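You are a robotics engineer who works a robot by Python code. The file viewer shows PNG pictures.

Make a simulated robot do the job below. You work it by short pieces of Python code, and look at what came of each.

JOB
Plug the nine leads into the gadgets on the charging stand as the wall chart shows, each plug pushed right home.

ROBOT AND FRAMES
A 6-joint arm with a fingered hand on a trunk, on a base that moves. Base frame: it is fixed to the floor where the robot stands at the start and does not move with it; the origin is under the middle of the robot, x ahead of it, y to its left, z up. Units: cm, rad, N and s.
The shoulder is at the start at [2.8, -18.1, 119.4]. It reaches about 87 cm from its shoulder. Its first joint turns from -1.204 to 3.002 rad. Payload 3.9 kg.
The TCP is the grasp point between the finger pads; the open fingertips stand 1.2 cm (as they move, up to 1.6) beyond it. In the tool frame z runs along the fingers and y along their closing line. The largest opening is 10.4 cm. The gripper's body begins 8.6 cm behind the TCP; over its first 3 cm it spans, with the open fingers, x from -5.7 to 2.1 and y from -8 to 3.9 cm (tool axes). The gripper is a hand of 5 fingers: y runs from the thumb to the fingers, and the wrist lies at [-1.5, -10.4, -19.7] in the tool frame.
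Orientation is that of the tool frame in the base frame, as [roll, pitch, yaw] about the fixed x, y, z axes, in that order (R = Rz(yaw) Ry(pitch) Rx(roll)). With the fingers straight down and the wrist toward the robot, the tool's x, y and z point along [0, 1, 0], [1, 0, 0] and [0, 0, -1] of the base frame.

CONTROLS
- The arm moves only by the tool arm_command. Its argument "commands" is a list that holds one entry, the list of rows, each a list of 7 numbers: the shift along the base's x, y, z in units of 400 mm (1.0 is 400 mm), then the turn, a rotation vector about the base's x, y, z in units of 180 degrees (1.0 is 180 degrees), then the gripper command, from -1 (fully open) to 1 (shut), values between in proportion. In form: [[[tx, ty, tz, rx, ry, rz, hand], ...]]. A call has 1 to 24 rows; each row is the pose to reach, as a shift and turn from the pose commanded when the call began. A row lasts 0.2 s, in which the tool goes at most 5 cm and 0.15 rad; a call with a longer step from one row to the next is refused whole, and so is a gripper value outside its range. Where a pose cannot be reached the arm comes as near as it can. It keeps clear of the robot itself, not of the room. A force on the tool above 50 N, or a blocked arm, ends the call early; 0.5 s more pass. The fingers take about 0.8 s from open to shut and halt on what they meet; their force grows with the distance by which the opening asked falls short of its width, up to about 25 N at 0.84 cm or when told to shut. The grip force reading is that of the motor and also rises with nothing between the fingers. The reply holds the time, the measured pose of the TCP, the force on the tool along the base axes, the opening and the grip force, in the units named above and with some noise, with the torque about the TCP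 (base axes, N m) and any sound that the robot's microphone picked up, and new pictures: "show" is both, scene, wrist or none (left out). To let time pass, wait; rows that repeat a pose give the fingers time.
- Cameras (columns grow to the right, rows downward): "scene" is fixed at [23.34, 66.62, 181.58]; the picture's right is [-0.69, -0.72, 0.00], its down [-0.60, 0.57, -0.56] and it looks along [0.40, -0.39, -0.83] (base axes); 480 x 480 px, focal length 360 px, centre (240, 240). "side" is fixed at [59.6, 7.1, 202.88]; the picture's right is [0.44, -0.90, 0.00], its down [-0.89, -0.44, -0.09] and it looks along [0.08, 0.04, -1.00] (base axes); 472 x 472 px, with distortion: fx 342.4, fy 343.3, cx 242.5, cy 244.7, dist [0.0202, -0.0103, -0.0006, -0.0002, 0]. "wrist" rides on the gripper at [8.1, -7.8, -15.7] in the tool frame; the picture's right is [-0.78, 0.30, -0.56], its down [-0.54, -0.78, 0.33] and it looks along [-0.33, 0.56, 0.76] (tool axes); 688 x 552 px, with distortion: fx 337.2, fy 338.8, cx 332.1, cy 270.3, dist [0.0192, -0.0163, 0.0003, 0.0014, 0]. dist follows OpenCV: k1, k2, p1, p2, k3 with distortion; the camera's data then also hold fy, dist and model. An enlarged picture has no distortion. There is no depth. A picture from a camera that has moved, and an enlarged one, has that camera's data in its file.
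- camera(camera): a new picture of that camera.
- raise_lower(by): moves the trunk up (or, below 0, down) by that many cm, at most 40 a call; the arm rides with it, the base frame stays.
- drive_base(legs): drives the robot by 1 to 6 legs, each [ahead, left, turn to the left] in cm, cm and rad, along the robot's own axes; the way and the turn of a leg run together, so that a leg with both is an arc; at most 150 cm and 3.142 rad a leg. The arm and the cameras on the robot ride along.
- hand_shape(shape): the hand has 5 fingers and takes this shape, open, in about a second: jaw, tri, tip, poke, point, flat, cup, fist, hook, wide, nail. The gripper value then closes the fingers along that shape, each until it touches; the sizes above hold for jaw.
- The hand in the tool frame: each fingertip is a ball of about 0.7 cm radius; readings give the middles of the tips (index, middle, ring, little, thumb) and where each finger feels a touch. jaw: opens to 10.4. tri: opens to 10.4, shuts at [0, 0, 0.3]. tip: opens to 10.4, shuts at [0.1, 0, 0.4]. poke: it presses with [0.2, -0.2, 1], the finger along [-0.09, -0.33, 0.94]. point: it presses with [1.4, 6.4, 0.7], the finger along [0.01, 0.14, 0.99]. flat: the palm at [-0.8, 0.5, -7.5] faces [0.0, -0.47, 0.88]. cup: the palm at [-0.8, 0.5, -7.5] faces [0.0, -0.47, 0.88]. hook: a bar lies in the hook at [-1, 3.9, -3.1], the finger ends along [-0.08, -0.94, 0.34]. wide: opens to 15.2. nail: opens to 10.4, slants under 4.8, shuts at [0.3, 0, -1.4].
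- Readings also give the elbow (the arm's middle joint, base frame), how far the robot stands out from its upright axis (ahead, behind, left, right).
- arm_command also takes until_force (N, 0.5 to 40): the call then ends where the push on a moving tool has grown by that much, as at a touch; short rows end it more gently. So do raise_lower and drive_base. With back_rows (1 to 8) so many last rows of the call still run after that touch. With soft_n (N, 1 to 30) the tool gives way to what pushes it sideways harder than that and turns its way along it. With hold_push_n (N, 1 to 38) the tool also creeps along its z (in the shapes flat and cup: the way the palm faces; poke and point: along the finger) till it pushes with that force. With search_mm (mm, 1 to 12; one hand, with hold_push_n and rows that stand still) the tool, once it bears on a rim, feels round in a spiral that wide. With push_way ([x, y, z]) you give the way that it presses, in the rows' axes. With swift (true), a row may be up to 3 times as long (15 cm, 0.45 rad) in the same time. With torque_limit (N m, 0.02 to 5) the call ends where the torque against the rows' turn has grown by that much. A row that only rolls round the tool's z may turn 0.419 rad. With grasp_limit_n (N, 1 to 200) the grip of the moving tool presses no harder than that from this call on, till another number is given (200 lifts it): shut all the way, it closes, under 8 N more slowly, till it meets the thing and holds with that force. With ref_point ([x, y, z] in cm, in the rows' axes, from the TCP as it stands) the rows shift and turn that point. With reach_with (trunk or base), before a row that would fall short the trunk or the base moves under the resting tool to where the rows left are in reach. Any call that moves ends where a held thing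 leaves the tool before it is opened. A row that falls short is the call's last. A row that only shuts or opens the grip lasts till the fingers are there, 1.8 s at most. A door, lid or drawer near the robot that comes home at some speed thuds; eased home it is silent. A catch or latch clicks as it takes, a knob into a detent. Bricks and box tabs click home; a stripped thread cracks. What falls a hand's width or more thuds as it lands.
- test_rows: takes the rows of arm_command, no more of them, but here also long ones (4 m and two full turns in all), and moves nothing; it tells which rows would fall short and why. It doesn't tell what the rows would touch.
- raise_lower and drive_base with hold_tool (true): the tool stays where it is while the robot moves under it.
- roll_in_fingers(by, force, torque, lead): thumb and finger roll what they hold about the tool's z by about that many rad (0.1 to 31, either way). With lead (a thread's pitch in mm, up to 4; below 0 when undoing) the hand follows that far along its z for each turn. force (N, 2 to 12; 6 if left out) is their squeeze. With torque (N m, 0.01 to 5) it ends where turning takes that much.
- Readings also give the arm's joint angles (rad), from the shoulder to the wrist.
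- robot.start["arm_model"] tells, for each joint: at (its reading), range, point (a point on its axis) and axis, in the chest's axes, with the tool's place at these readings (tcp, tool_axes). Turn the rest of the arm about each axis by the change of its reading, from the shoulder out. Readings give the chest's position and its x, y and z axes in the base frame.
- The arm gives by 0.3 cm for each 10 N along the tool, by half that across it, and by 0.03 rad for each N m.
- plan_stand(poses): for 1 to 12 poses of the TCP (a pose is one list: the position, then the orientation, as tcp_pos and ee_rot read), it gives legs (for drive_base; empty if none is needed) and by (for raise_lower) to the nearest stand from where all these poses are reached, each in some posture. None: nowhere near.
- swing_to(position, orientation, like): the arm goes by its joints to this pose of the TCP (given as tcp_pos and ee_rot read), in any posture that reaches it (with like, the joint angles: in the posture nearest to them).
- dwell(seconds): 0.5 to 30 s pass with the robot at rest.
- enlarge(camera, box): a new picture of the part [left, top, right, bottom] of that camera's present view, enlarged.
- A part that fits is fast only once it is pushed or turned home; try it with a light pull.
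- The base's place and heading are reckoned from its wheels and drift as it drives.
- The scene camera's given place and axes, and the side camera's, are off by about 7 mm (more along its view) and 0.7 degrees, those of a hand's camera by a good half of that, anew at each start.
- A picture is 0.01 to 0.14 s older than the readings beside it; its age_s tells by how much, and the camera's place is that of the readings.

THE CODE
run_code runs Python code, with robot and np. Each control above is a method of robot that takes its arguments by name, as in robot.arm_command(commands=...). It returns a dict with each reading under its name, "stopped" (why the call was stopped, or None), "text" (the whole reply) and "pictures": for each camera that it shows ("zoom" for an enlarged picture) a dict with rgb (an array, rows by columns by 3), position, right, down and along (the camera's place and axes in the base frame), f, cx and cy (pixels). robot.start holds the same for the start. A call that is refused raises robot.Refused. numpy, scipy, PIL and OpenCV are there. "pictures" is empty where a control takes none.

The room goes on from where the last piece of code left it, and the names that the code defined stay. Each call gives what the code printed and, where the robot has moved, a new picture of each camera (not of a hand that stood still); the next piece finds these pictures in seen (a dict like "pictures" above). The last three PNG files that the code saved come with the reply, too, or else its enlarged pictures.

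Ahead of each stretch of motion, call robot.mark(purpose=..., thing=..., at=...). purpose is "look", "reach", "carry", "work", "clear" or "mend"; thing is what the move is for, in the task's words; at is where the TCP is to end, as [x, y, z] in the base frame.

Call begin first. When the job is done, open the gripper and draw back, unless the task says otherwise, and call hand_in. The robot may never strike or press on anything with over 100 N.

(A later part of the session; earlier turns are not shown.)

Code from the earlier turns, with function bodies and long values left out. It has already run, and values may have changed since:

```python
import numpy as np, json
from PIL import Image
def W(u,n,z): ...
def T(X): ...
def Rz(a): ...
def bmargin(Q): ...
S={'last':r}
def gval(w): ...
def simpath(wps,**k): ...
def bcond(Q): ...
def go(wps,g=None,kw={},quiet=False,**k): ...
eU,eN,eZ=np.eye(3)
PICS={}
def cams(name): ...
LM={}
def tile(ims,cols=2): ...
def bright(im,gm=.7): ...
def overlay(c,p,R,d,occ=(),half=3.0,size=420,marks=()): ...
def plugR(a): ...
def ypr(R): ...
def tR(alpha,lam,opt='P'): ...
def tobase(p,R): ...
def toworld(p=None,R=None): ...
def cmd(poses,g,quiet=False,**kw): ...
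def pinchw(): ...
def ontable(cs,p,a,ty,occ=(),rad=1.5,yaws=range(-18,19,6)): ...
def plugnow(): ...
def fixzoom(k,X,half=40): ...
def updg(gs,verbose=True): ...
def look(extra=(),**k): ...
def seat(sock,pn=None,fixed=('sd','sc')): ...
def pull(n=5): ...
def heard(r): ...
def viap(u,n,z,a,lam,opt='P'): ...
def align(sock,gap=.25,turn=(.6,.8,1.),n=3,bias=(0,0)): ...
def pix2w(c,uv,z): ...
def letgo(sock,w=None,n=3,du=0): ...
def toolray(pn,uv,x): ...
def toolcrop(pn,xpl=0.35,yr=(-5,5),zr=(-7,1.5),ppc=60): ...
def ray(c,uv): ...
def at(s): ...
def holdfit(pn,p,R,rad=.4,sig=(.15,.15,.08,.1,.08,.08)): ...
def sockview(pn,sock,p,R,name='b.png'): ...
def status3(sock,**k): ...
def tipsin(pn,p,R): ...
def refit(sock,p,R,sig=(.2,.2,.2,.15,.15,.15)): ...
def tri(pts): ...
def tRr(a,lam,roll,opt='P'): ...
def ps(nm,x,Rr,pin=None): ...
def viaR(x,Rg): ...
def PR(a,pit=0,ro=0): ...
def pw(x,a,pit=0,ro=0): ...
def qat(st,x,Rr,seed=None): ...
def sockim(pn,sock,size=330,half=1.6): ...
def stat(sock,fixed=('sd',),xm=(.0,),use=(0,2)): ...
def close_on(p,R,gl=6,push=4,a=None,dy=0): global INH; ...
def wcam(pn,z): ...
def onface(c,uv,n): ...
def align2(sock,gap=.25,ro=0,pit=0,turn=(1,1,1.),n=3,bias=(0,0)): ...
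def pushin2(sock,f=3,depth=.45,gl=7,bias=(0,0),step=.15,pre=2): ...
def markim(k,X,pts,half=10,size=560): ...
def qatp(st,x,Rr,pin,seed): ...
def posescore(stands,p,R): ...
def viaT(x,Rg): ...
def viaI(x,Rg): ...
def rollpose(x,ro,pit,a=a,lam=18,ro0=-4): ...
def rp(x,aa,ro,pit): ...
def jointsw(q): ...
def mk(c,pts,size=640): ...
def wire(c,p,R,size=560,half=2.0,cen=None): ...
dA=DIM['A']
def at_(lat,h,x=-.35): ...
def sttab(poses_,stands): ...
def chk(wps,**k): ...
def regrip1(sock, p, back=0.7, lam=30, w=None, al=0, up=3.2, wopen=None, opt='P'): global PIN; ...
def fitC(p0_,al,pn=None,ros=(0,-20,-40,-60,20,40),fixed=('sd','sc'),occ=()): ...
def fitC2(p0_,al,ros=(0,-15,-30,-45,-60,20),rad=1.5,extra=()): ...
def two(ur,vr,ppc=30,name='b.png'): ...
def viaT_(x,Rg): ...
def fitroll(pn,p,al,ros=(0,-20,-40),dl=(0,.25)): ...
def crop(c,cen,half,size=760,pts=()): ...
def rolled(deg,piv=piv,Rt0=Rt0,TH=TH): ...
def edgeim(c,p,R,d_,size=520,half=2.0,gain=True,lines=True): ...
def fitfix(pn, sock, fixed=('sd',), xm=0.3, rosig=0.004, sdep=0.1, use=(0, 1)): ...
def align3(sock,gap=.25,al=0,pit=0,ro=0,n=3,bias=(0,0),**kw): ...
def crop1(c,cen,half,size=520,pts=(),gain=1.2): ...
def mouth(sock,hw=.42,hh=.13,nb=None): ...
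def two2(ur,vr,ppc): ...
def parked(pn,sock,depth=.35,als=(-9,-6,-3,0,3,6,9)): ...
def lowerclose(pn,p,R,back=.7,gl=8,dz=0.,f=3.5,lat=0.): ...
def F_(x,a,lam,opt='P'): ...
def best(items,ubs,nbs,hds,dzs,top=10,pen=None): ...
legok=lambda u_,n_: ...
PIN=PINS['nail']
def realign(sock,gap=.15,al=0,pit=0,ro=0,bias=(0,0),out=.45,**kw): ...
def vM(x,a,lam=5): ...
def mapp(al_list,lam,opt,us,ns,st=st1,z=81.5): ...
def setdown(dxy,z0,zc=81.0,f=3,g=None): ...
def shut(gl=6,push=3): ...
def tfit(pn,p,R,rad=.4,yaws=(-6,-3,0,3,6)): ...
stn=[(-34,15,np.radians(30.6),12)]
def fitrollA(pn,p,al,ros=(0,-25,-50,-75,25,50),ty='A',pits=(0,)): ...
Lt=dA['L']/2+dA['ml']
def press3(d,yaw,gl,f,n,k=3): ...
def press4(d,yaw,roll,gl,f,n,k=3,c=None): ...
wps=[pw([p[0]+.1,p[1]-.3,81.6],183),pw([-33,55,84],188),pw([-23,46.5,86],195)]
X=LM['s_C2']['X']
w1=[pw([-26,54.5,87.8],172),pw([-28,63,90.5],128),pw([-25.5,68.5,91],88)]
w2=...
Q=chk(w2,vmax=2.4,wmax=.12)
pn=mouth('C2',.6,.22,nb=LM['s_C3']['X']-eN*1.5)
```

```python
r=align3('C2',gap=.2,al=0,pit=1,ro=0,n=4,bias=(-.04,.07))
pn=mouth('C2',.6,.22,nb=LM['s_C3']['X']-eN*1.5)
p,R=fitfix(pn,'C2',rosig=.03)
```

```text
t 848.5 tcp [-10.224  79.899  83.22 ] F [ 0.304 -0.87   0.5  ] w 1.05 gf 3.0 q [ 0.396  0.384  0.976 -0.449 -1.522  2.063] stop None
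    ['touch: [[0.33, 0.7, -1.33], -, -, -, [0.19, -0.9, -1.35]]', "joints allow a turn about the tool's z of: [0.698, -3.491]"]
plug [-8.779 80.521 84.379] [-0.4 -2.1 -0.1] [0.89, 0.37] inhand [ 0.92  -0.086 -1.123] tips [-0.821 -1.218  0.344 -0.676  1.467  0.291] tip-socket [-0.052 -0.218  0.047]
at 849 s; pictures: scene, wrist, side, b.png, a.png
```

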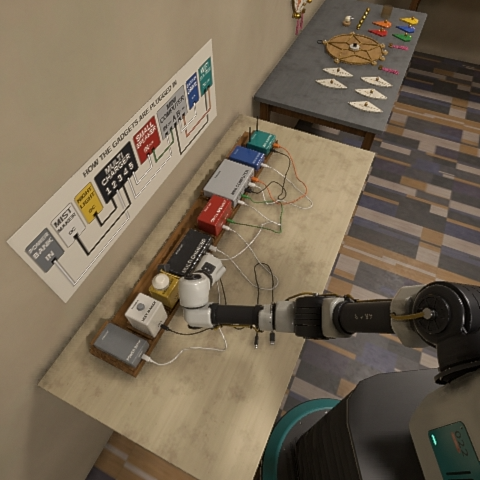

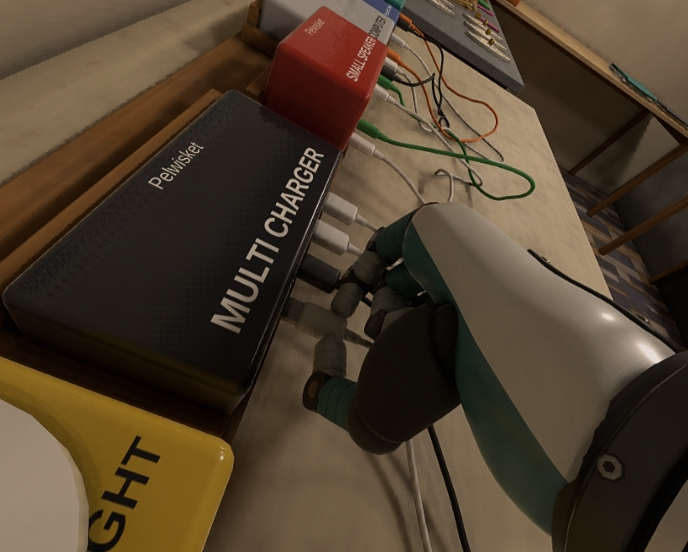

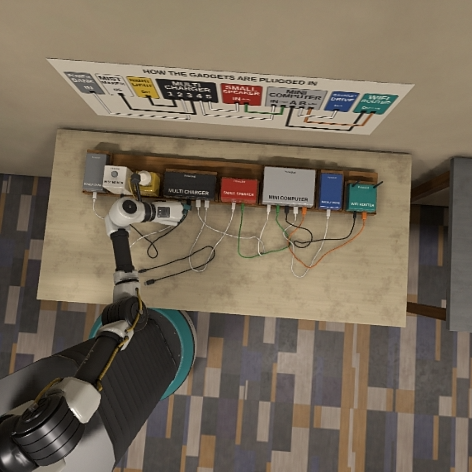

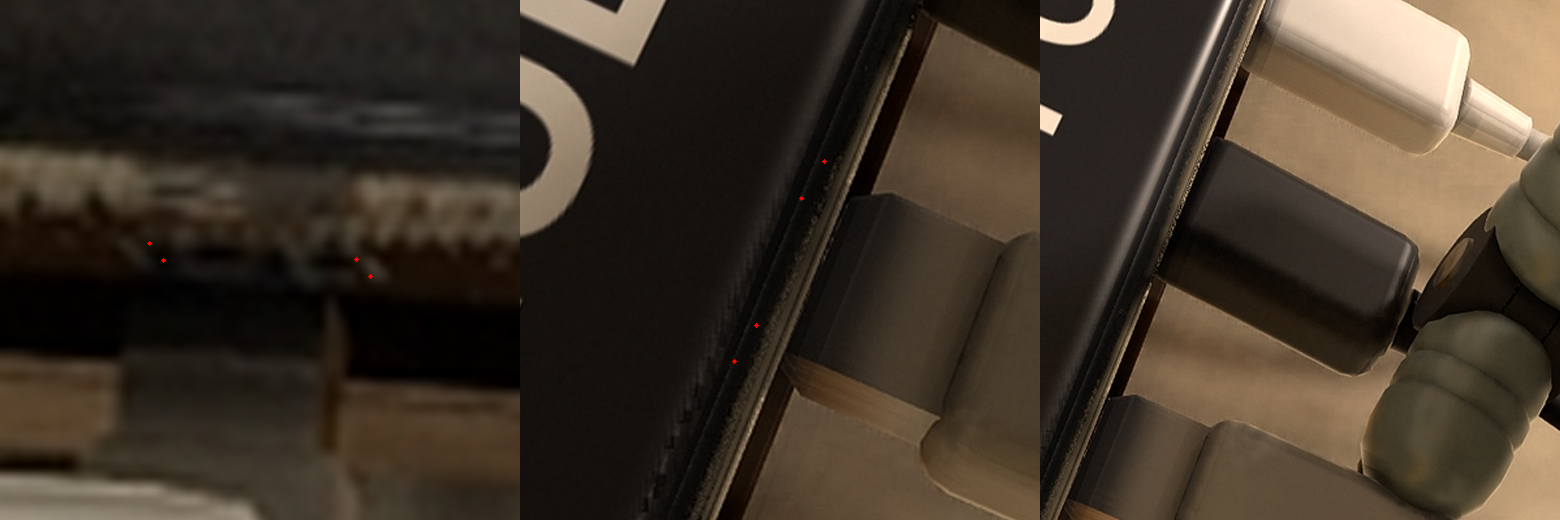

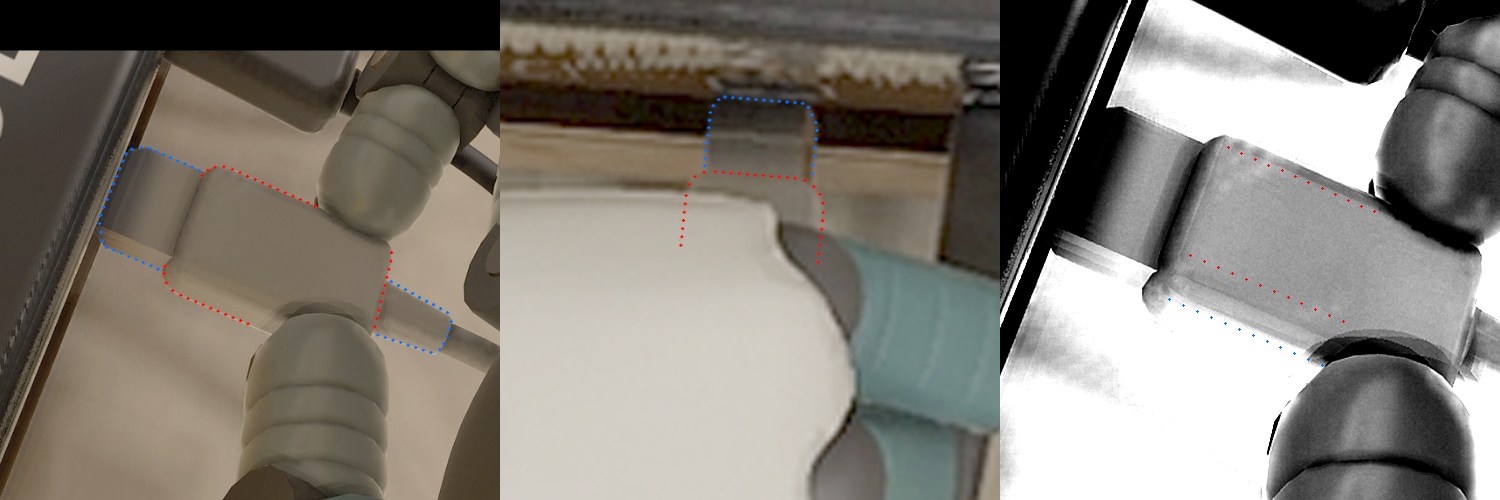

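```python
robot.mark(purpose='work',thing='white lead USB plug into charger socket 2',at=list(W(*(T(S['last']['tcp_pos'])+[0,1.3,0]))))
r=pushin2('C2',f=4,depth=.7,gl=9,bias=(.04,.05),step=.12)
updg(['CH'])
pn=mouth('C2',.6,.22,nb=LM['s_C3']['X']-eN*1.5)
p,R=fitfix(pn,'C2',rosig=.03); print(T(r['moment']))
```

```text
t 851.3 tcp [-9.94  80.625 83.22 ] F [-1.895  0.096  1.3  ] w 0.97 gf 8.6 q [ 0.422  0.387  0.932 -0.452 -1.499  2.063] stop stopped in row 10: the force on the tool changed by as much as was asked; the commanded pose now lies on the row's line, as far along as the tool got
    ['touch: [[0.14, 0.8, -1.13], -, -, -, [0.1, -0.91, -1.16]]', "joints allow a turn about the tool's z of: [0.698, -3.491]", "stopped in row 10: the force on the tool changed by as much as was asked; the commanded pose now lies on the row's line, as far along as the tool got"]
tip-socket [0.25  0.499 0.054]
CH shift [-0.079  0.065] turn -0.27 deg 4
plug [-8.684 81.177 84.428] [ 0.1 -3.9  0.4] [0.93, 0.51] inhand [ 0.854 -0.149 -1.137] tips [-0.776 -1.273  0.342 -0.813  1.425  0.049] tip-socket [0.01  0.262 0.028]
[ 0.032 -0.002  0.02 ]
at 851 s; pictures: scene, wrist, side, b.png, a.png
```

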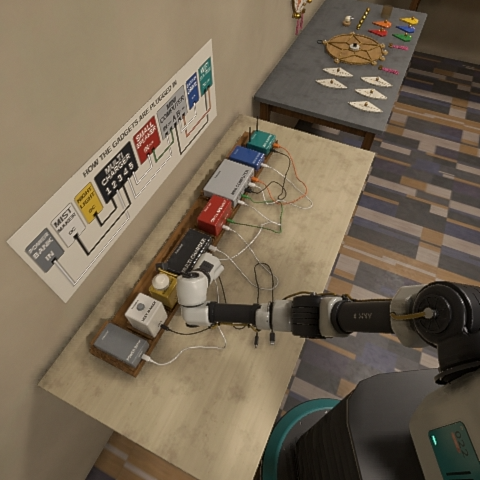

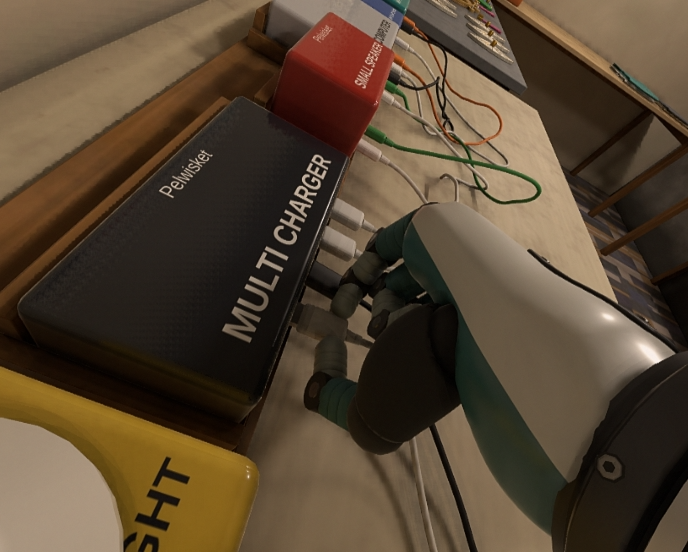

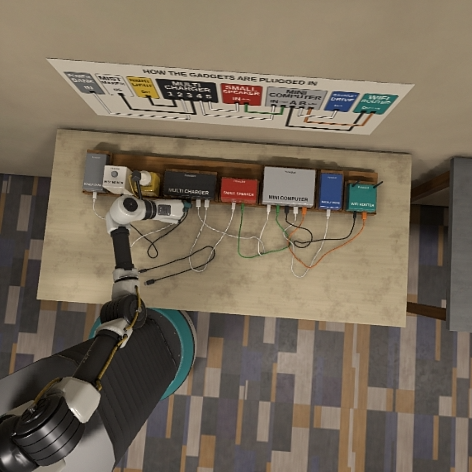

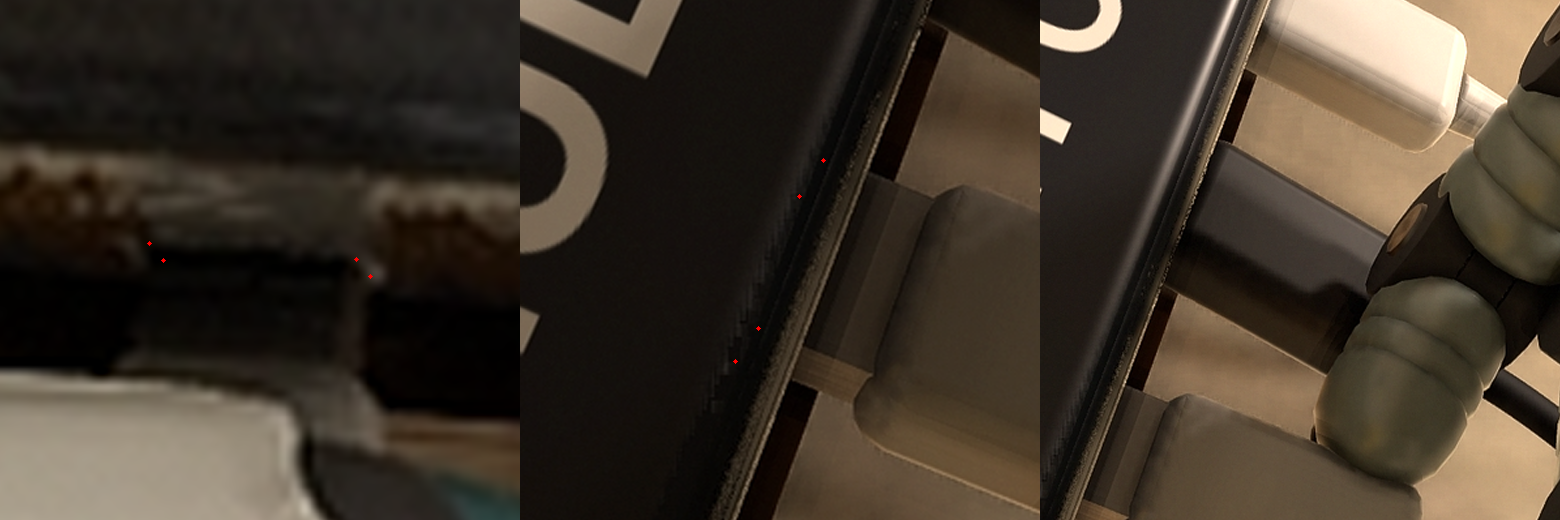

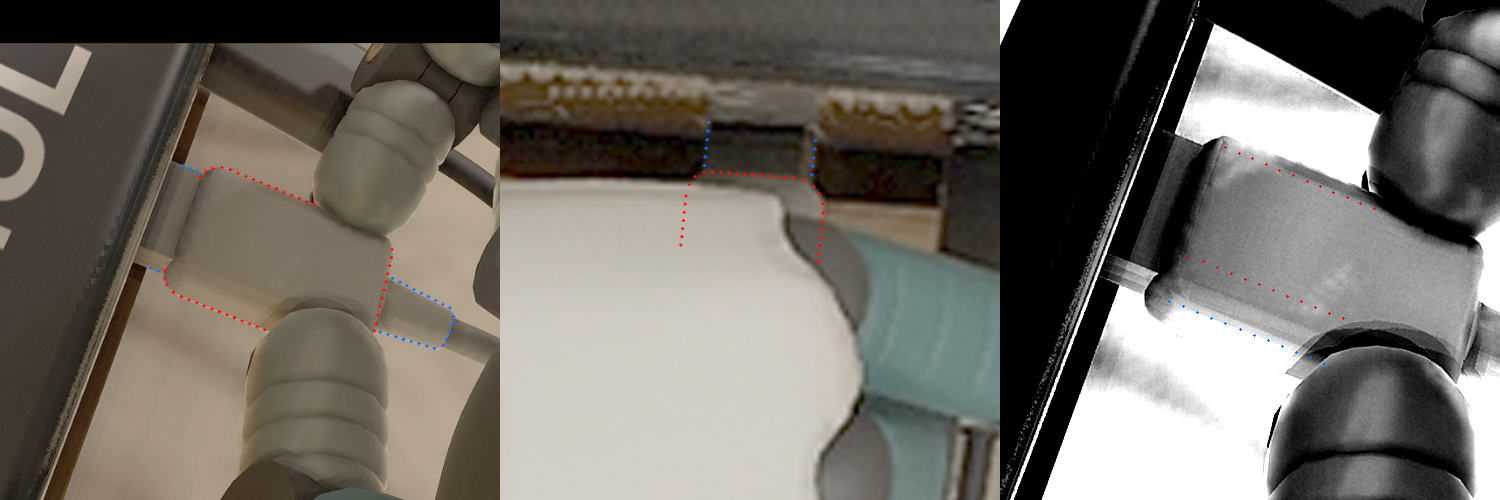

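```python
r=press4((-.17,-.08),-1,0,20,14,8)
pn=mouth('C2',.6,.22,nb=LM['s_C3']['X']-eN*1.5)
p,R=parked(pn,'C2',.75 if heard(r) else .45,als=(-4,0,4)); print(r['touch'])
```

```text
t 853.0 tcp [-10.099  80.934  83.01 ] F [  1.177 -14.308   1.7  ] M [ 0.174  0.061 -0.05 ] mean [  0.473 -11.328   1.36 ] gf 20.5 tips [0.5, 1.17, -1.22] [0.06, -1.39, -1.45] [] None
parked 2.75 [-8.659 81.164 84.273] [-0.5 -0.8 -0.5] [0.95] tip-socket [ 0.056  0.254 -0.009] tips [-0.199 -1.133  0.42  -0.608  1.434  0.212]
[[0.09, 0.81, -0.96], None, None, None, [-0.12, -0.84, -0.95]]
at 853 s; pictures: scene, wrist, side, b.png, a.png
```

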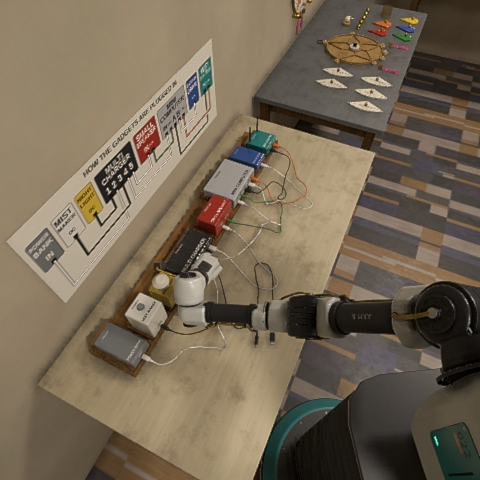

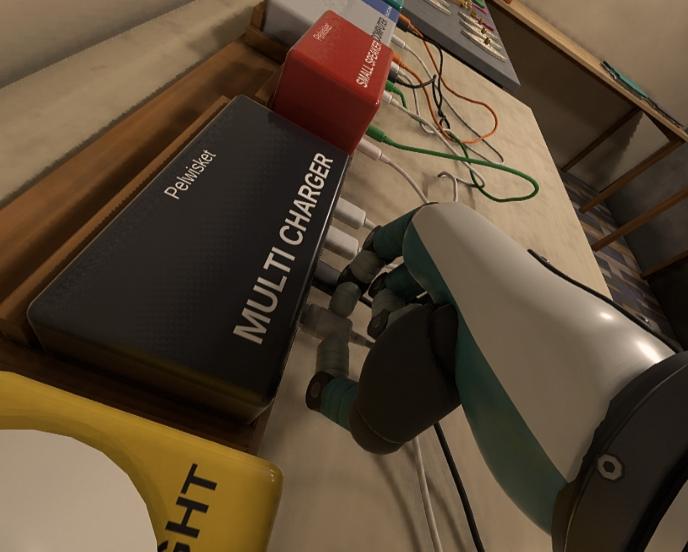

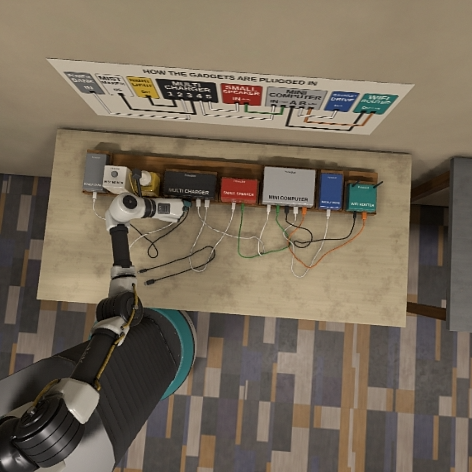

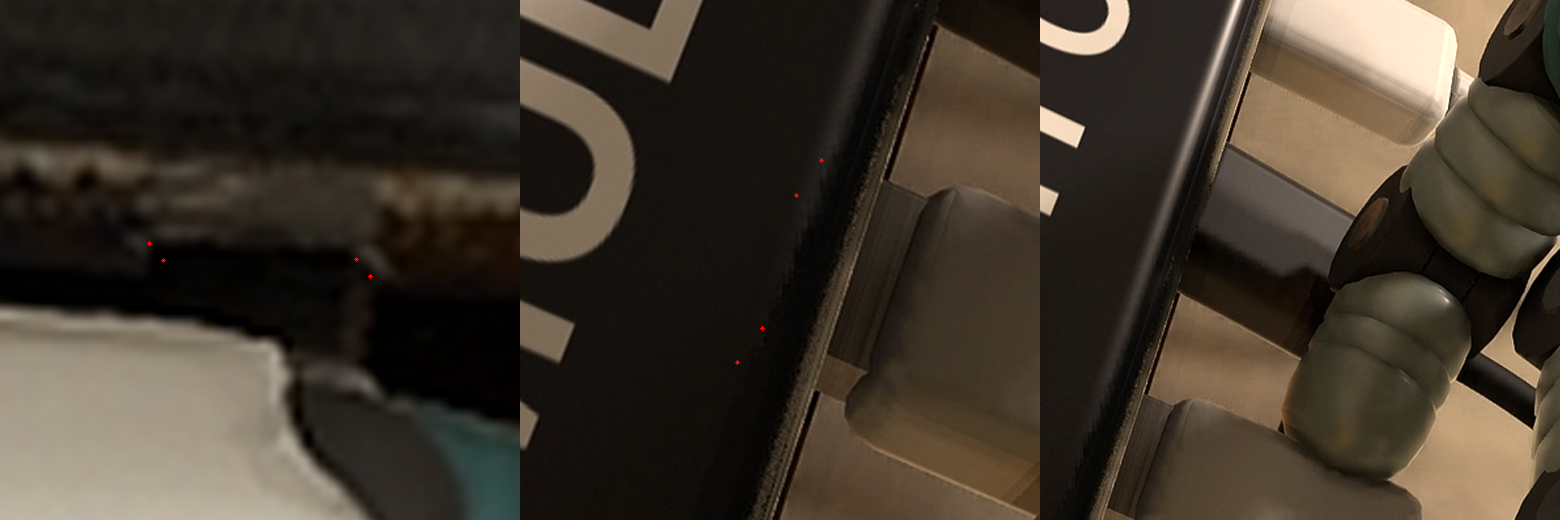

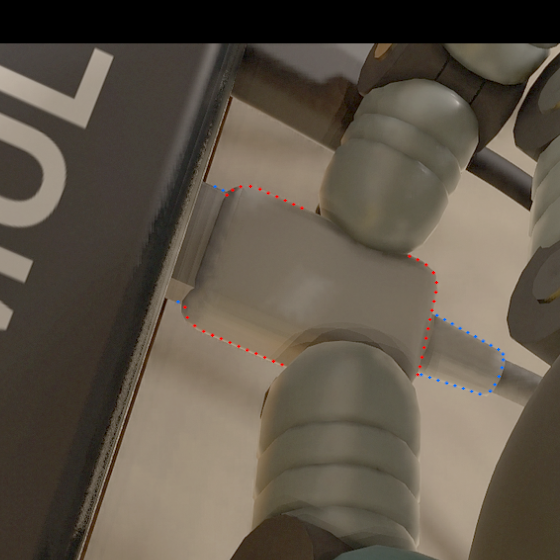

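```python
r=press4((0,0),-1.5,2.2,23,16,9,c=p-R[:,0]*.3)
pn=mouth('C2',.6,.22,nb=LM['s_C3']['X']-eN*1.5)
p,R=parked(pn,'C2',.75 if heard(r) else .45,als=(-4,0,4)); print(r['touch'])
```

```text
t 855.0 tcp [-10.265  81.718  83.09 ] F [  0.382 -12.495   2.   ] M [ 0.168 -0.065 -0.02 ] mean [  0.103 -11.065   1.76 ] gf 22.9 tips [0.32, 1.19, -1.38] [0.14, -1.42, -1.44] ['heard: snap'] None
parked 2.63 [-8.658 81.737 84.188] [-0.1  1.3 -0.7] [0.84] tip-socket [ 0.041  0.826 -0.013] tips [-0.236 -1.133  0.584 -0.281  1.474  0.361]
[[-0.01, 0.94, -0.97], None, None, None, [-0.06, -0.86, -0.9]]
at 855 s; pictures: scene, wrist, side, b.png, a.png
```

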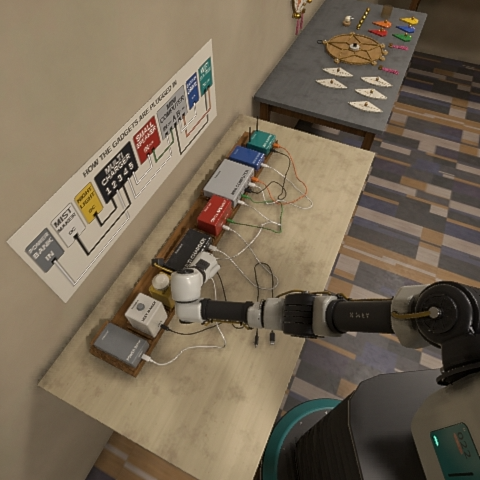

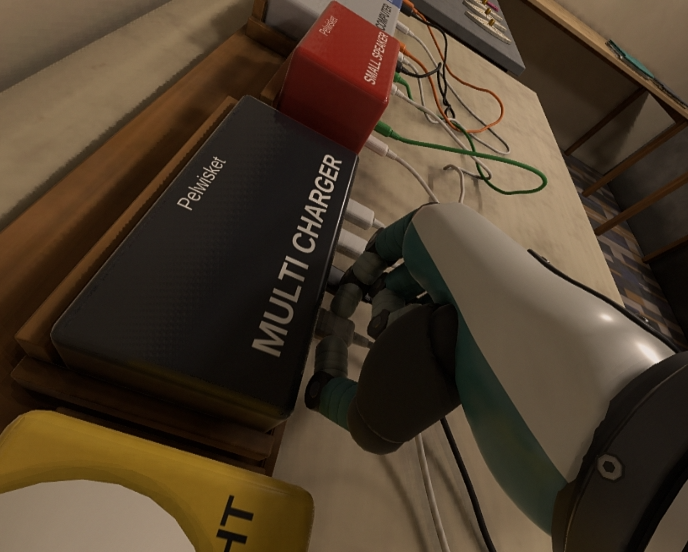

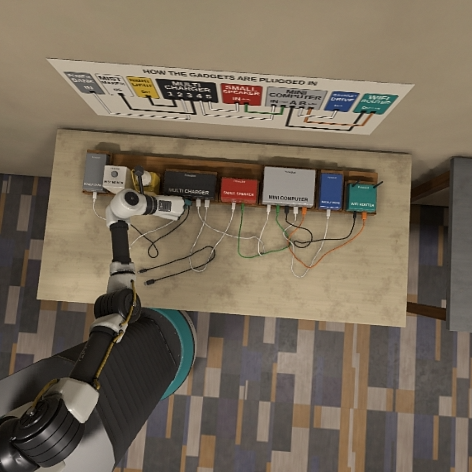

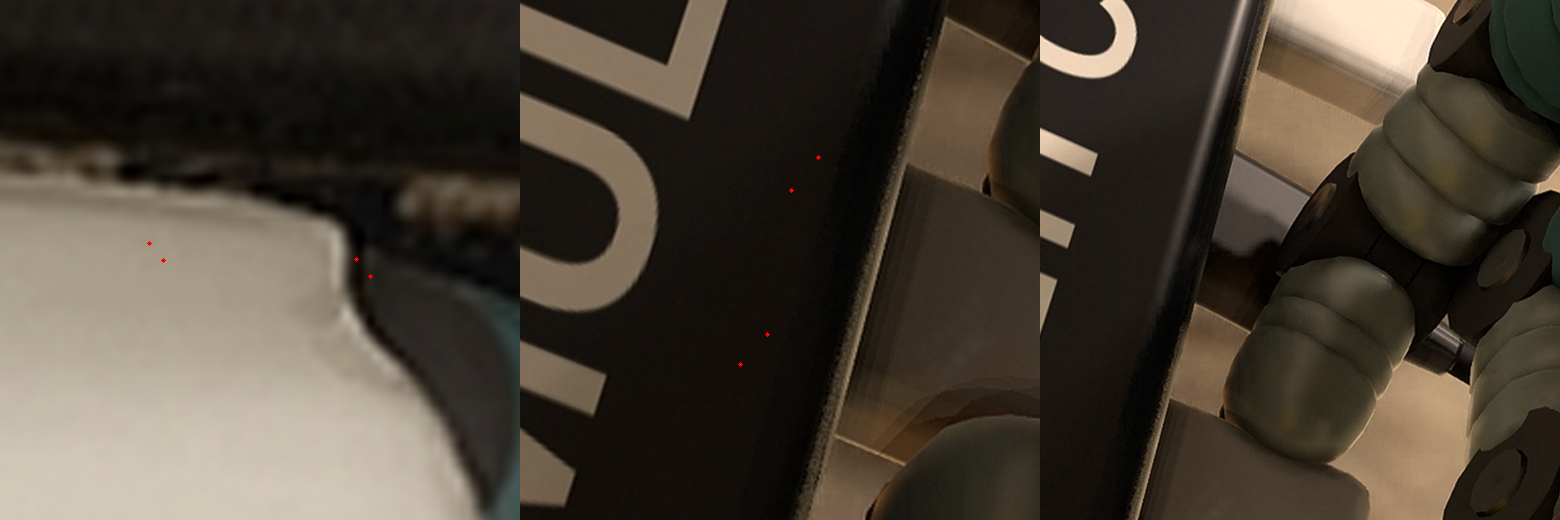

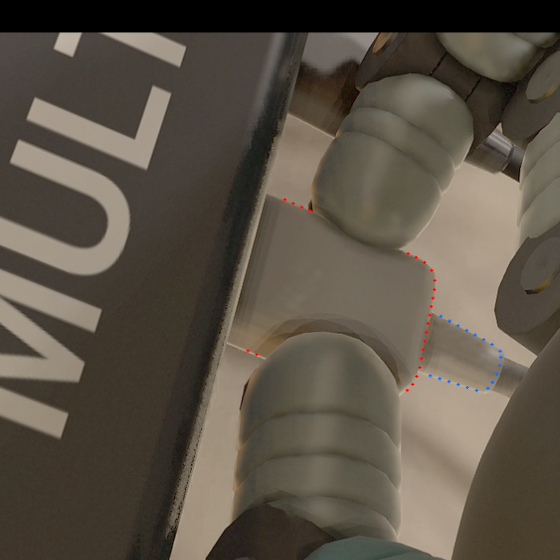

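```python
robot.mark(purpose='work',thing='light pull on the plug in charger socket 2',at=list(S['last']['tcp_pos']))
r=pull()
pn=look(); p,R=parked(pn,'C2',.85,als=(0,))
two((-34,18),(88,46),18,'b.png')
```

```text
t 856.3 tcp [-10.338  81.339  83.03 ] F [ 0.827  3.22  -0.6  ] w 0.96 gf 9.1 q [ 0.469  0.389  0.876 -0.422 -1.499  2.08 ] stop None
    ['mean force: [-0.9, -1.45, 0.17]', 'touch: [[0.22, 0.81, -1.24], -, -, -, [0.28, -0.91, -1.01]]', "joints allow a turn about the tool's z of: [0.524, -3.316]"]
w293 n 8 jit [-0.008  0.026  0.014  0.001  0.001 -0.002] tool [-8.658 81.305 82.991]
parked 2.22 [-8.782 81.84  84.167] [-4.   2.1  0.8] [0.6] tip-socket [ 0.068  0.923 -0.004] tips [-0.565 -1.165  0.576 -0.517  1.46   0.451]
at 856 s; pictures: scene, wrist, side, a.png, b.png
```

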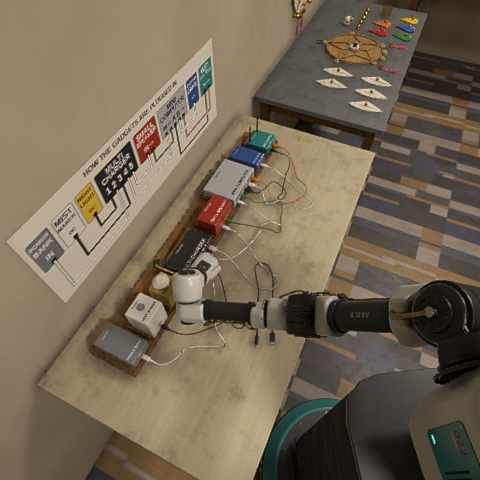

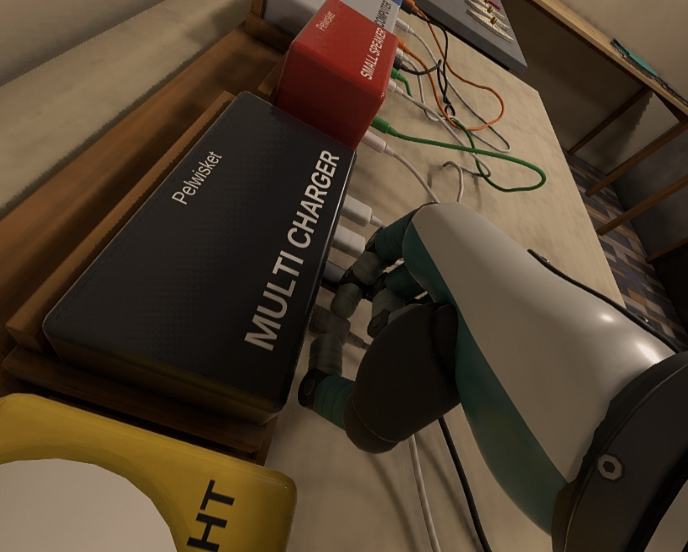

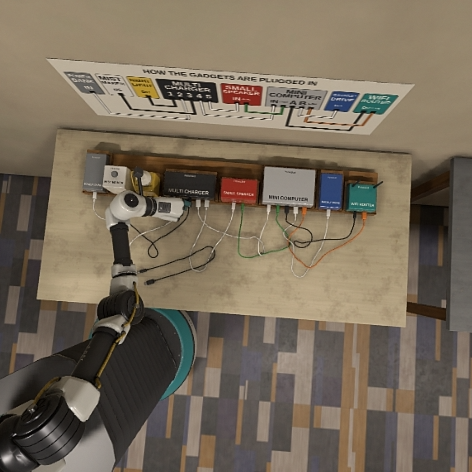

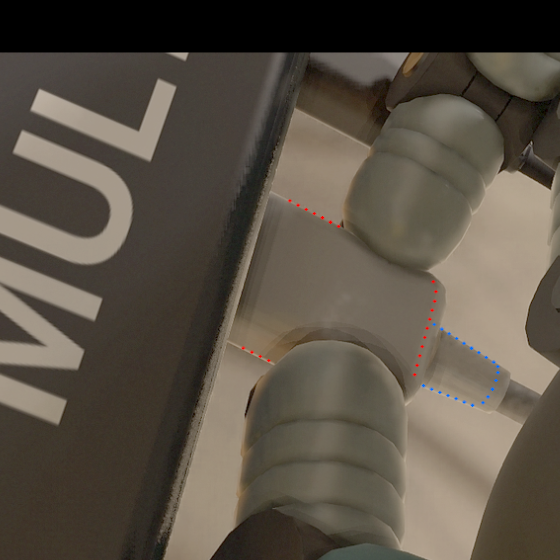

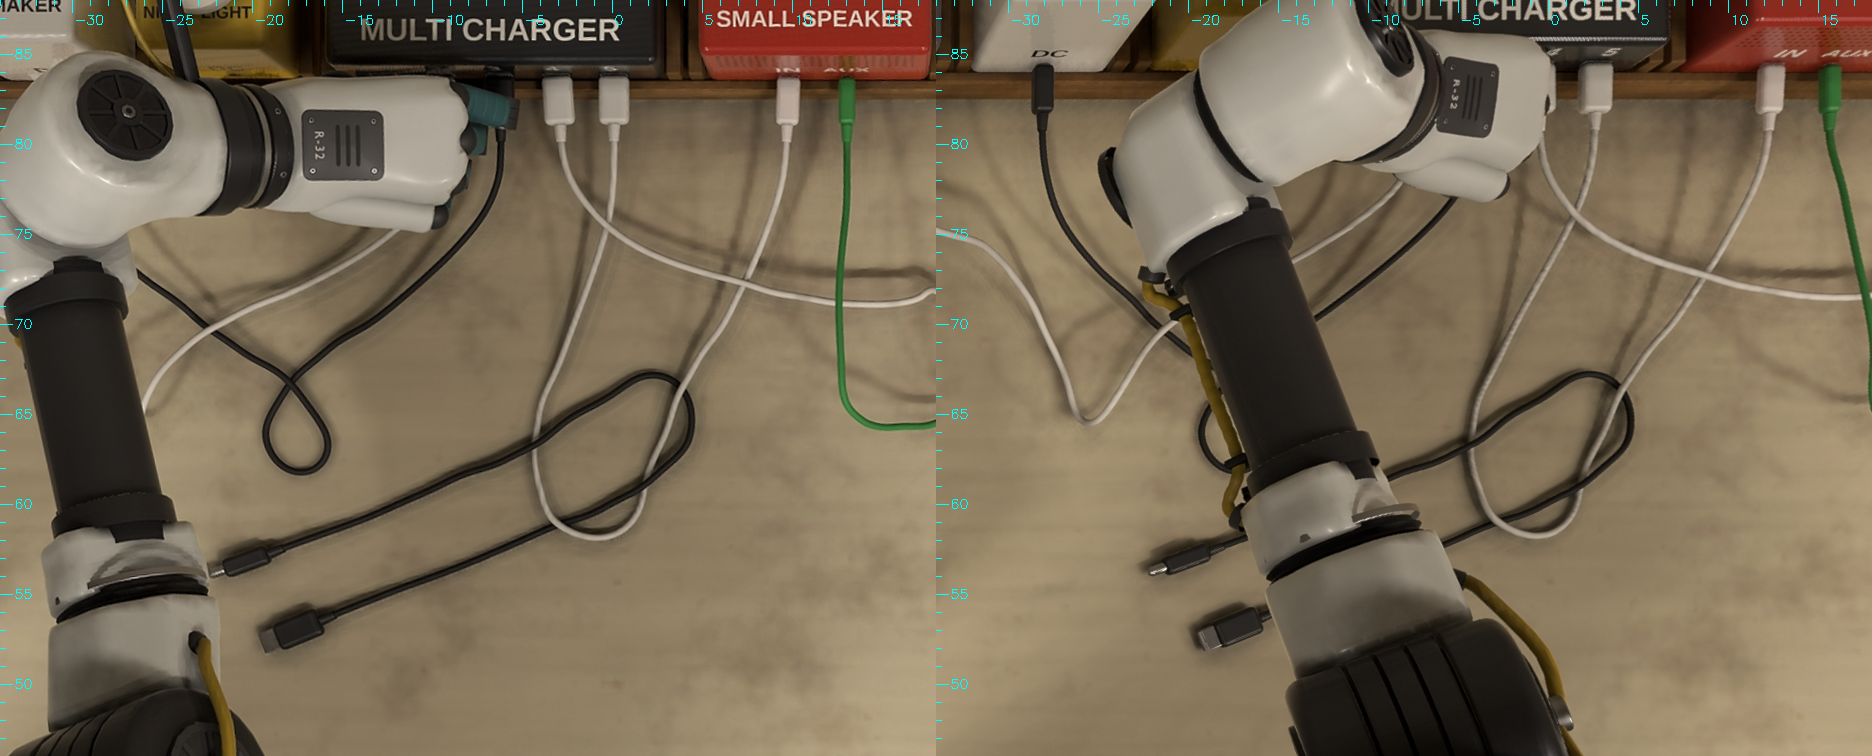

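```python
cs=[fixzoom('sd',[-17.4,53.1,81],25),fixzoom('sc',[-17.4,53.1,81],25)]
pA,RA,_,inf=ontable(cs,(-17.4,53.1),112,'A'); print(pA,ypr(RA),inf['inl'])
Image.fromarray(tile([bright(overlay(c,pA,RA,dA,size=400,half=3)) for c in cs],2)).save('a.png')
aA=ypr(RA)[0]%360
print([round(float(F_(pA-RA[:,0]*.6+[0,0,.4],aA,lam)(stn)[0]),2) for lam in (10,14,18,22)])
x0=pinchw(); _,Rw=toworld(); xg=pA-RA[:,0]*.7
wps=[viaR(x0+[-.1,-.5,2.0],Rw),viaR([-10.5,74,88],tR(18,16,'P')),viaR([-15,61,86.5],tR(72,18,'P')),viaR([xg[0],xg[1]+.8,83.8],tR(aA-5,19,'P')),viaR([xg[0],xg[1],82.4],tR(aA,19,'P'))]
Q=chk(wps); print(bmargin(Q).round(2))
```

```text
[-17.398  53.137  80.671] [113.5  -2.6   2.3] [0.48, 0.49]
[0.26, 0.24, 0.21, 0.19]
rows 17 err 0.0001 margin 0.17 min|j6| 0.22 maxstep 0.38 end [-0.93   0.944  1.974  0.279 -0.233  0.974]
cond [-0.25 -0.29 -0.36 -0.38 -0.36 -0.33 -0.31 -0.28 -0.25 -0.22 -0.18 -0.15 -0.11 -0.07 -0.05 -0.04 -0.06 -0.1 ] q2min 0.39 body 0.52
every row is in reach
fingertips at the last pose, as now bent (base frame): [[43.8, 36.8, 82.1], [44.7, 34.0, 86.1], [45.9, 32.6, 86.2], [46.7, 31.6, 86.3], [41.9, 34.9, 82.4]]
[0.53 0.44 0.43 0.44 0.49 0.55 0.64 0.58 0.53 0.49 0.45 0.36 0.28 0.21 0.17 0.17 0.19 0.22]
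at 856 s; pictures: scene, wrist, side, a.png
```

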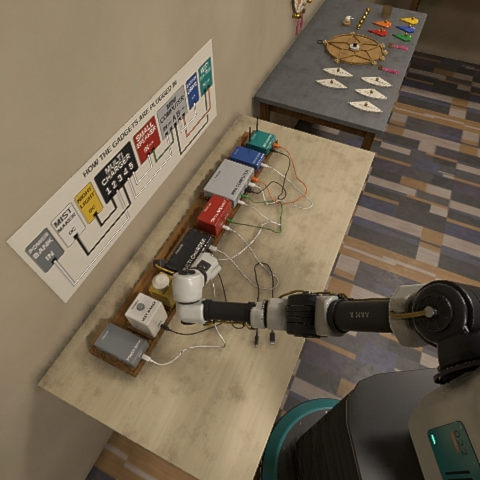

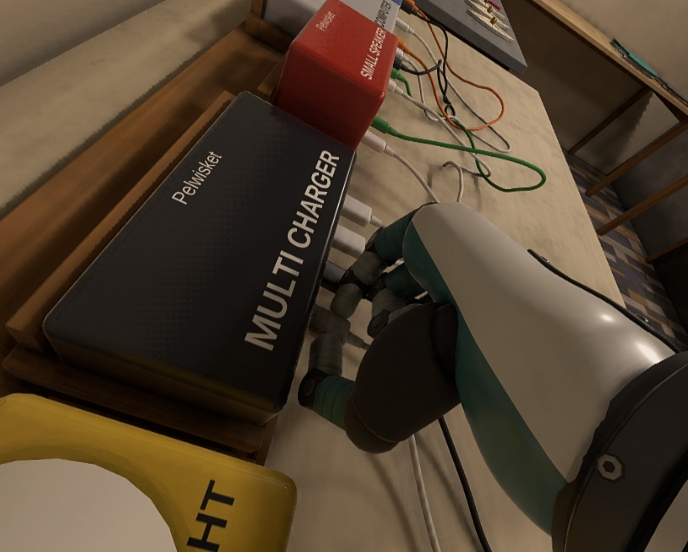

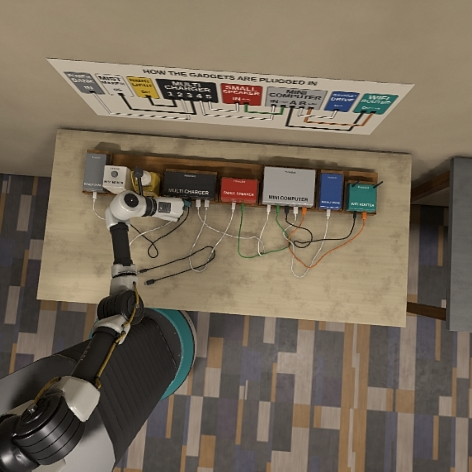

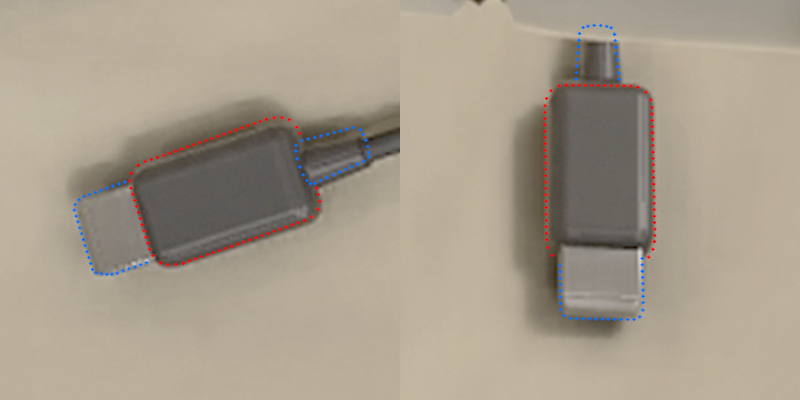

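```python
for lam in (12,14,16):
    wps=[viaR(x0+[-.1,-.5,2.0],Rw),viaR([-11.5,74,88],tR(25,15,'P')),viaR([-18.5,62.5,86],tR(90,lam,'P')),viaR([xg[0]-.6,xg[1]+1.2,83.4],tR(aA,lam,'P')),viaR([xg[0],xg[1],82.4],tR(aA,lam,'P'))]
    Q=simpath(wps); print(lam,bcond(Q).round(2))
items=[('pickA',F_((-16.8,53.4,81.2),113,18)),('upA',F_((-17,56,85),100,18)),('mid',F_((-15,64,87),60,18)),('pickD',F_((-19,57.5,81.2),110,18)),('C1',F_((-11.8,81,84.6),0,18)),('NI',F_((-19.8,81,84.6),0,18))]
best(items,(-34,-31,-28,-25),(12,15,18),(15,22,30.6),(12,),pen=legok)
best(items,(-34,),(15,),(30.6,),(4,8,12,16),pen=legok)
```

```text
rows 17 err 0.0001 margin 0.24 min|j6| 0.37 maxstep 0.24 end [-0.908  0.886  2.014  0.137 -0.374  0.984]
12 [-0.25 -0.29 -0.35 -0.38 -0.37 -0.35 -0.33 -0.32 -0.3  -0.28 -0.27 -0.25 -0.24 -0.22 -0.19 -0.14 -0.12 -0.12]
rows 17 err 0.0001 margin 0.24 min|j6| 0.33 maxstep 0.24 end [-0.916  0.905  2.002  0.166 -0.332  0.995]
14 [-0.25 -0.29 -0.35 -0.38 -0.37 -0.35 -0.33 -0.31 -0.3  -0.28 -0.26 -0.25 -0.23 -0.21 -0.18 -0.13 -0.11 -0.12]
rows 17 err 0.0001 margin 0.23 min|j6| 0.29 maxstep 0.24 end [-0.923  0.922  1.99   0.203 -0.29   0.996]
16 [-0.25 -0.29 -0.35 -0.38 -0.37 -0.35 -0.33 -0.31 -0.29 -0.28 -0.26 -0.24 -0.22 -0.2  -0.17 -0.12 -0.1  -0.11]
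                         ['pickA', 'upA', 'mid', 'pickD', 'C1', 'NI']
(-31, 18, 22, 12) [0.41 0.33 0.35 0.45 0.44 0.35]
(-28, 18, 31, 12) [0.4  0.32 0.4  0.45 0.44 0.43]
(-34, 18, 22, 12) [0.39 0.31 0.42 0.44 0.46 0.39]
(-28, 15, 31, 12) [0.44 0.34 0.44 0.47 0.42 0.31]
(-34, 18, 15, 12) [0.42 0.36 0.28 0.46 0.37 0.29]
(-34, 15, 22, 12) [0.39 0.35 0.46 0.43 0.34 0.26]
(-25, 15, 31, 12) [0.43 0.35 0.32 0.48 0.39 0.26]
(-31, 15, 31, 12) [0.33 0.24 0.39 0.43 0.44 0.36]
(-31, 18, 31, 12) [0.32 0.22 0.36 0.43 0.45 0.43]
(-31, 15, 22, 12) [0.43 0.38 0.41 0.46 0.32 0.22]
                         ['pickA', 'upA', 'mid', 'pickD', 'C1', 'NI']
(-34, 15, 31, 16) [0.27 0.27 0.45 0.33 0.34 0.27]
(-34, 15, 31, 12) [0.21 0.11 0.32 0.32 0.44 0.4 ]
(-34, 15, 31, 8) [-1.   -1.    0.16  0.17  0.41  0.38]
(-34, 15, 31, 4) [-1.   -1.   -1.   -1.    0.3   0.28]
at 856 s; pictures: none, as the robot has not moved
```

```python
lam=14.5; aA=112.5
wps=[viaR(x0+[-.1,-.5,2.0],Rw),viaR([-11.5,74,88],tR(25,15,'P')),viaR([-18.5,62.5,86],tR(90,lam,'P')),viaR([xg[0]-.6,xg[1]+.9,83.4],tR(aA,lam,'P')),viaR([xg[0],xg[1],82.4],tR(aA,lam,'P'))]
Q=chk(wps,vmax=3.5)
assert bcond(Q).max()<-.08 and Q[:,3].min()>.5
robot.mark(purpose='clear',thing='plug in charger socket 2',at=list(wps[0][0]))
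letgo('C2',w=1.8,du=-.08)
robot.mark(purpose='reach',thing='last black lead USB plug',at=list(wps[-1][0]))
r=go(wps,gval(2.4),gwin=(.3,.7),vmax=3.5)
pn=look(); p,R=tfit(pn,pA,plugR(aA))
updg(['CH']); Image.fromarray(tile(seat('C2'),2)).save('b.png')
```

```text
rows 17 err 0.0001 margin 0.24 min|j6| 0.33 maxstep 0.23 end [-0.917  0.9    1.999  0.152 -0.329  1.023]
cond [-0.25 -0.29 -0.35 -0.38 -0.38 -0.36 -0.34 -0.32 -0.3  -0.28 -0.26 -0.25 -0.23 -0.21 -0.18 -0.13 -0.1  -0.11] q2min 0.39 body 0.53
every row is in reach
fingertips at the last pose, as now bent (base frame): [[43.9, 36.8, 82.1], [44.5, 34.2, 86.3], [45.6, 32.8, 86.6], [46.4, 31.7, 86.7], [41.9, 35.0, 82.4]]
centre by [0.204 0.    0.   ]
t 862.2 tcp [-17.575  53.698  80.62 ] F [ 0.13   0.057 -0.1  ] w 2.26 gf 0.1 q [-0.909  0.902  1.998  0.164 -0.333  1.014] stop None
    ["joints allow a turn about the tool's z of: [1.92, -0.175]"]
w294 n 14 jit [-0.018 -0.004  0.093  0.    -0.001 -0.   ] tool [-16.685  53.838  80.615]
tfit 2.87 [-17.325  53.129  80.692] [111.6  -0.1   0.5] [0.84] tips [-0.949 -2.256  1.405 -1.241  1.481  1.534]
CH shift [-0.106 -0.032] turn -0.03 deg 4
C2 gap 0.07 off [-0.165  0.047] [-4.7 -2.3 -0.2] [0.66, 0.7]
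at 862 s; pictures: scene, wrist, side, a.png, b.png
```

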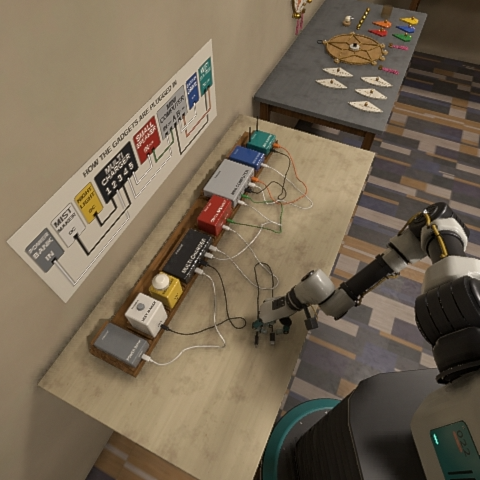

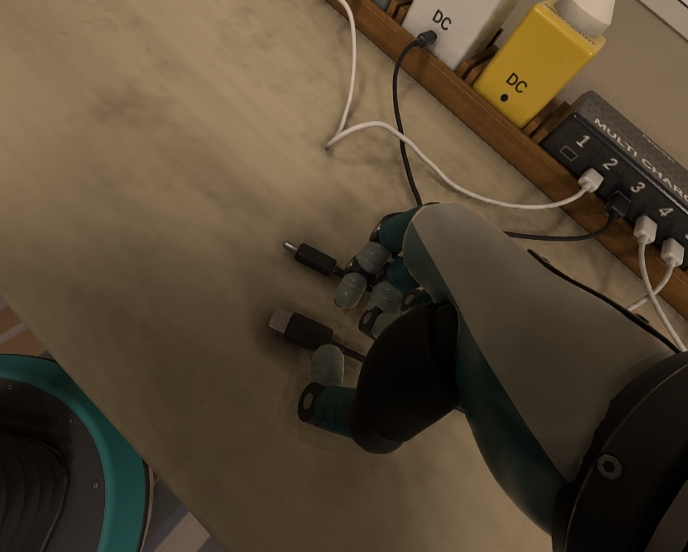

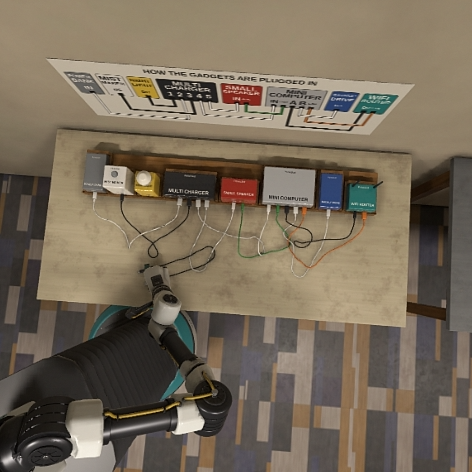

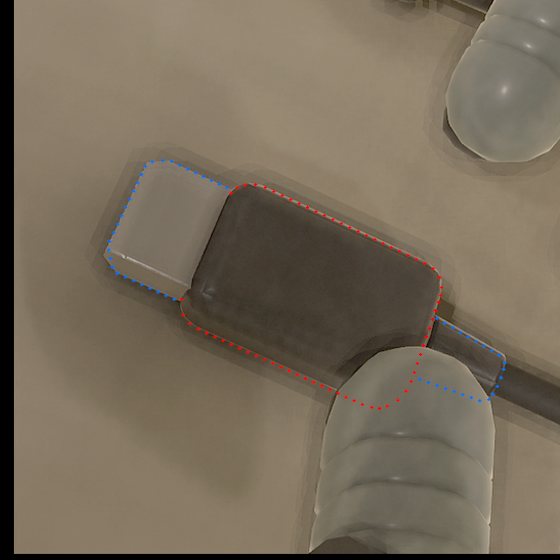

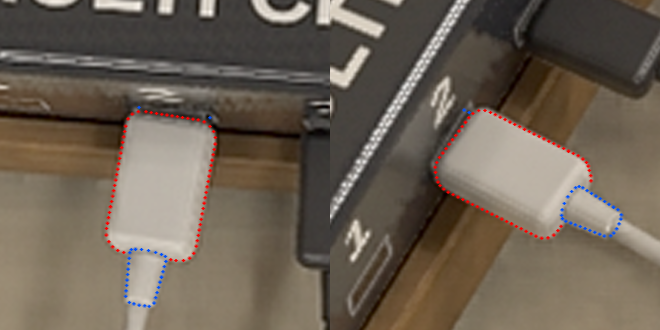

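```python
def setdown2(dxy,yaw,zc=81.0,f=3,k=2):
    pw_,Rw=toworld(); x0=pinchw(); z0=x0[2]; zs=[]; z=z0
    while z>zc-.5:
        z-=.35 if z>zc+.7 else .16; zs.append(z0-z)
    poses=[]
    for i,d in enumerate(zs,1):
        s=min(1,i/k); Rk=Rz(np.radians(yaw)*s)@Rw; poses.append(tobase(x0+np.r_[np.array(dxy[:2])*s,-d]-Rk@PIN,Rk))
    r=cmd(poses,S['g'],until_force=f); print('pinch at',pinchw()); return r
q=tipsin(pn,p,R).reshape(2,3).mean(0); e=R@(np.array([-.72,0,0])-q*[1,1,0]); print(e,pinchw())
r=setdown2(e,-3)
pn=look(); p,R=tfit(pn,p,R)
```

```text
[-0.206 -0.498  0.003] [-16.578  53.722  82.336]
t 864.4 tcp [-18.019  53.056  79.39 ] F [-0.084 -1.041  0.1  ] w 2.42 gf 0.0 q [-0.862  0.785  1.995  0.192 -0.391  0.916] stop stopped in row 9: the force on the tool changed by as much as was asked; the commanded pose now lies on the row's line, as far along as the tool got
    ['touch: [-, -, -, -, [-0.18, -2.23, -0.68]]', "joints allow a turn about the tool's z of: [1.92, -0.349]", "stopped in row 9: the force on the tool changed by as much as was asked; the commanded pose now lies on the row's line, as far along as the tool got"]
pinch at [-17.039  53.088  81.105]
w295 n 11 jit [-0.012  0.048  0.08  -0.001 -0.     0.001] tool [-17.082  53.265  79.298]
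tfit 3.05 [-17.334  53.136  80.692] [112.   -0.1   0.3] [0.91] tips [-0.596 -1.934  0.257 -0.484  2.095  0.268]
at 864 s; pictures: scene, wrist, side, a.png
```

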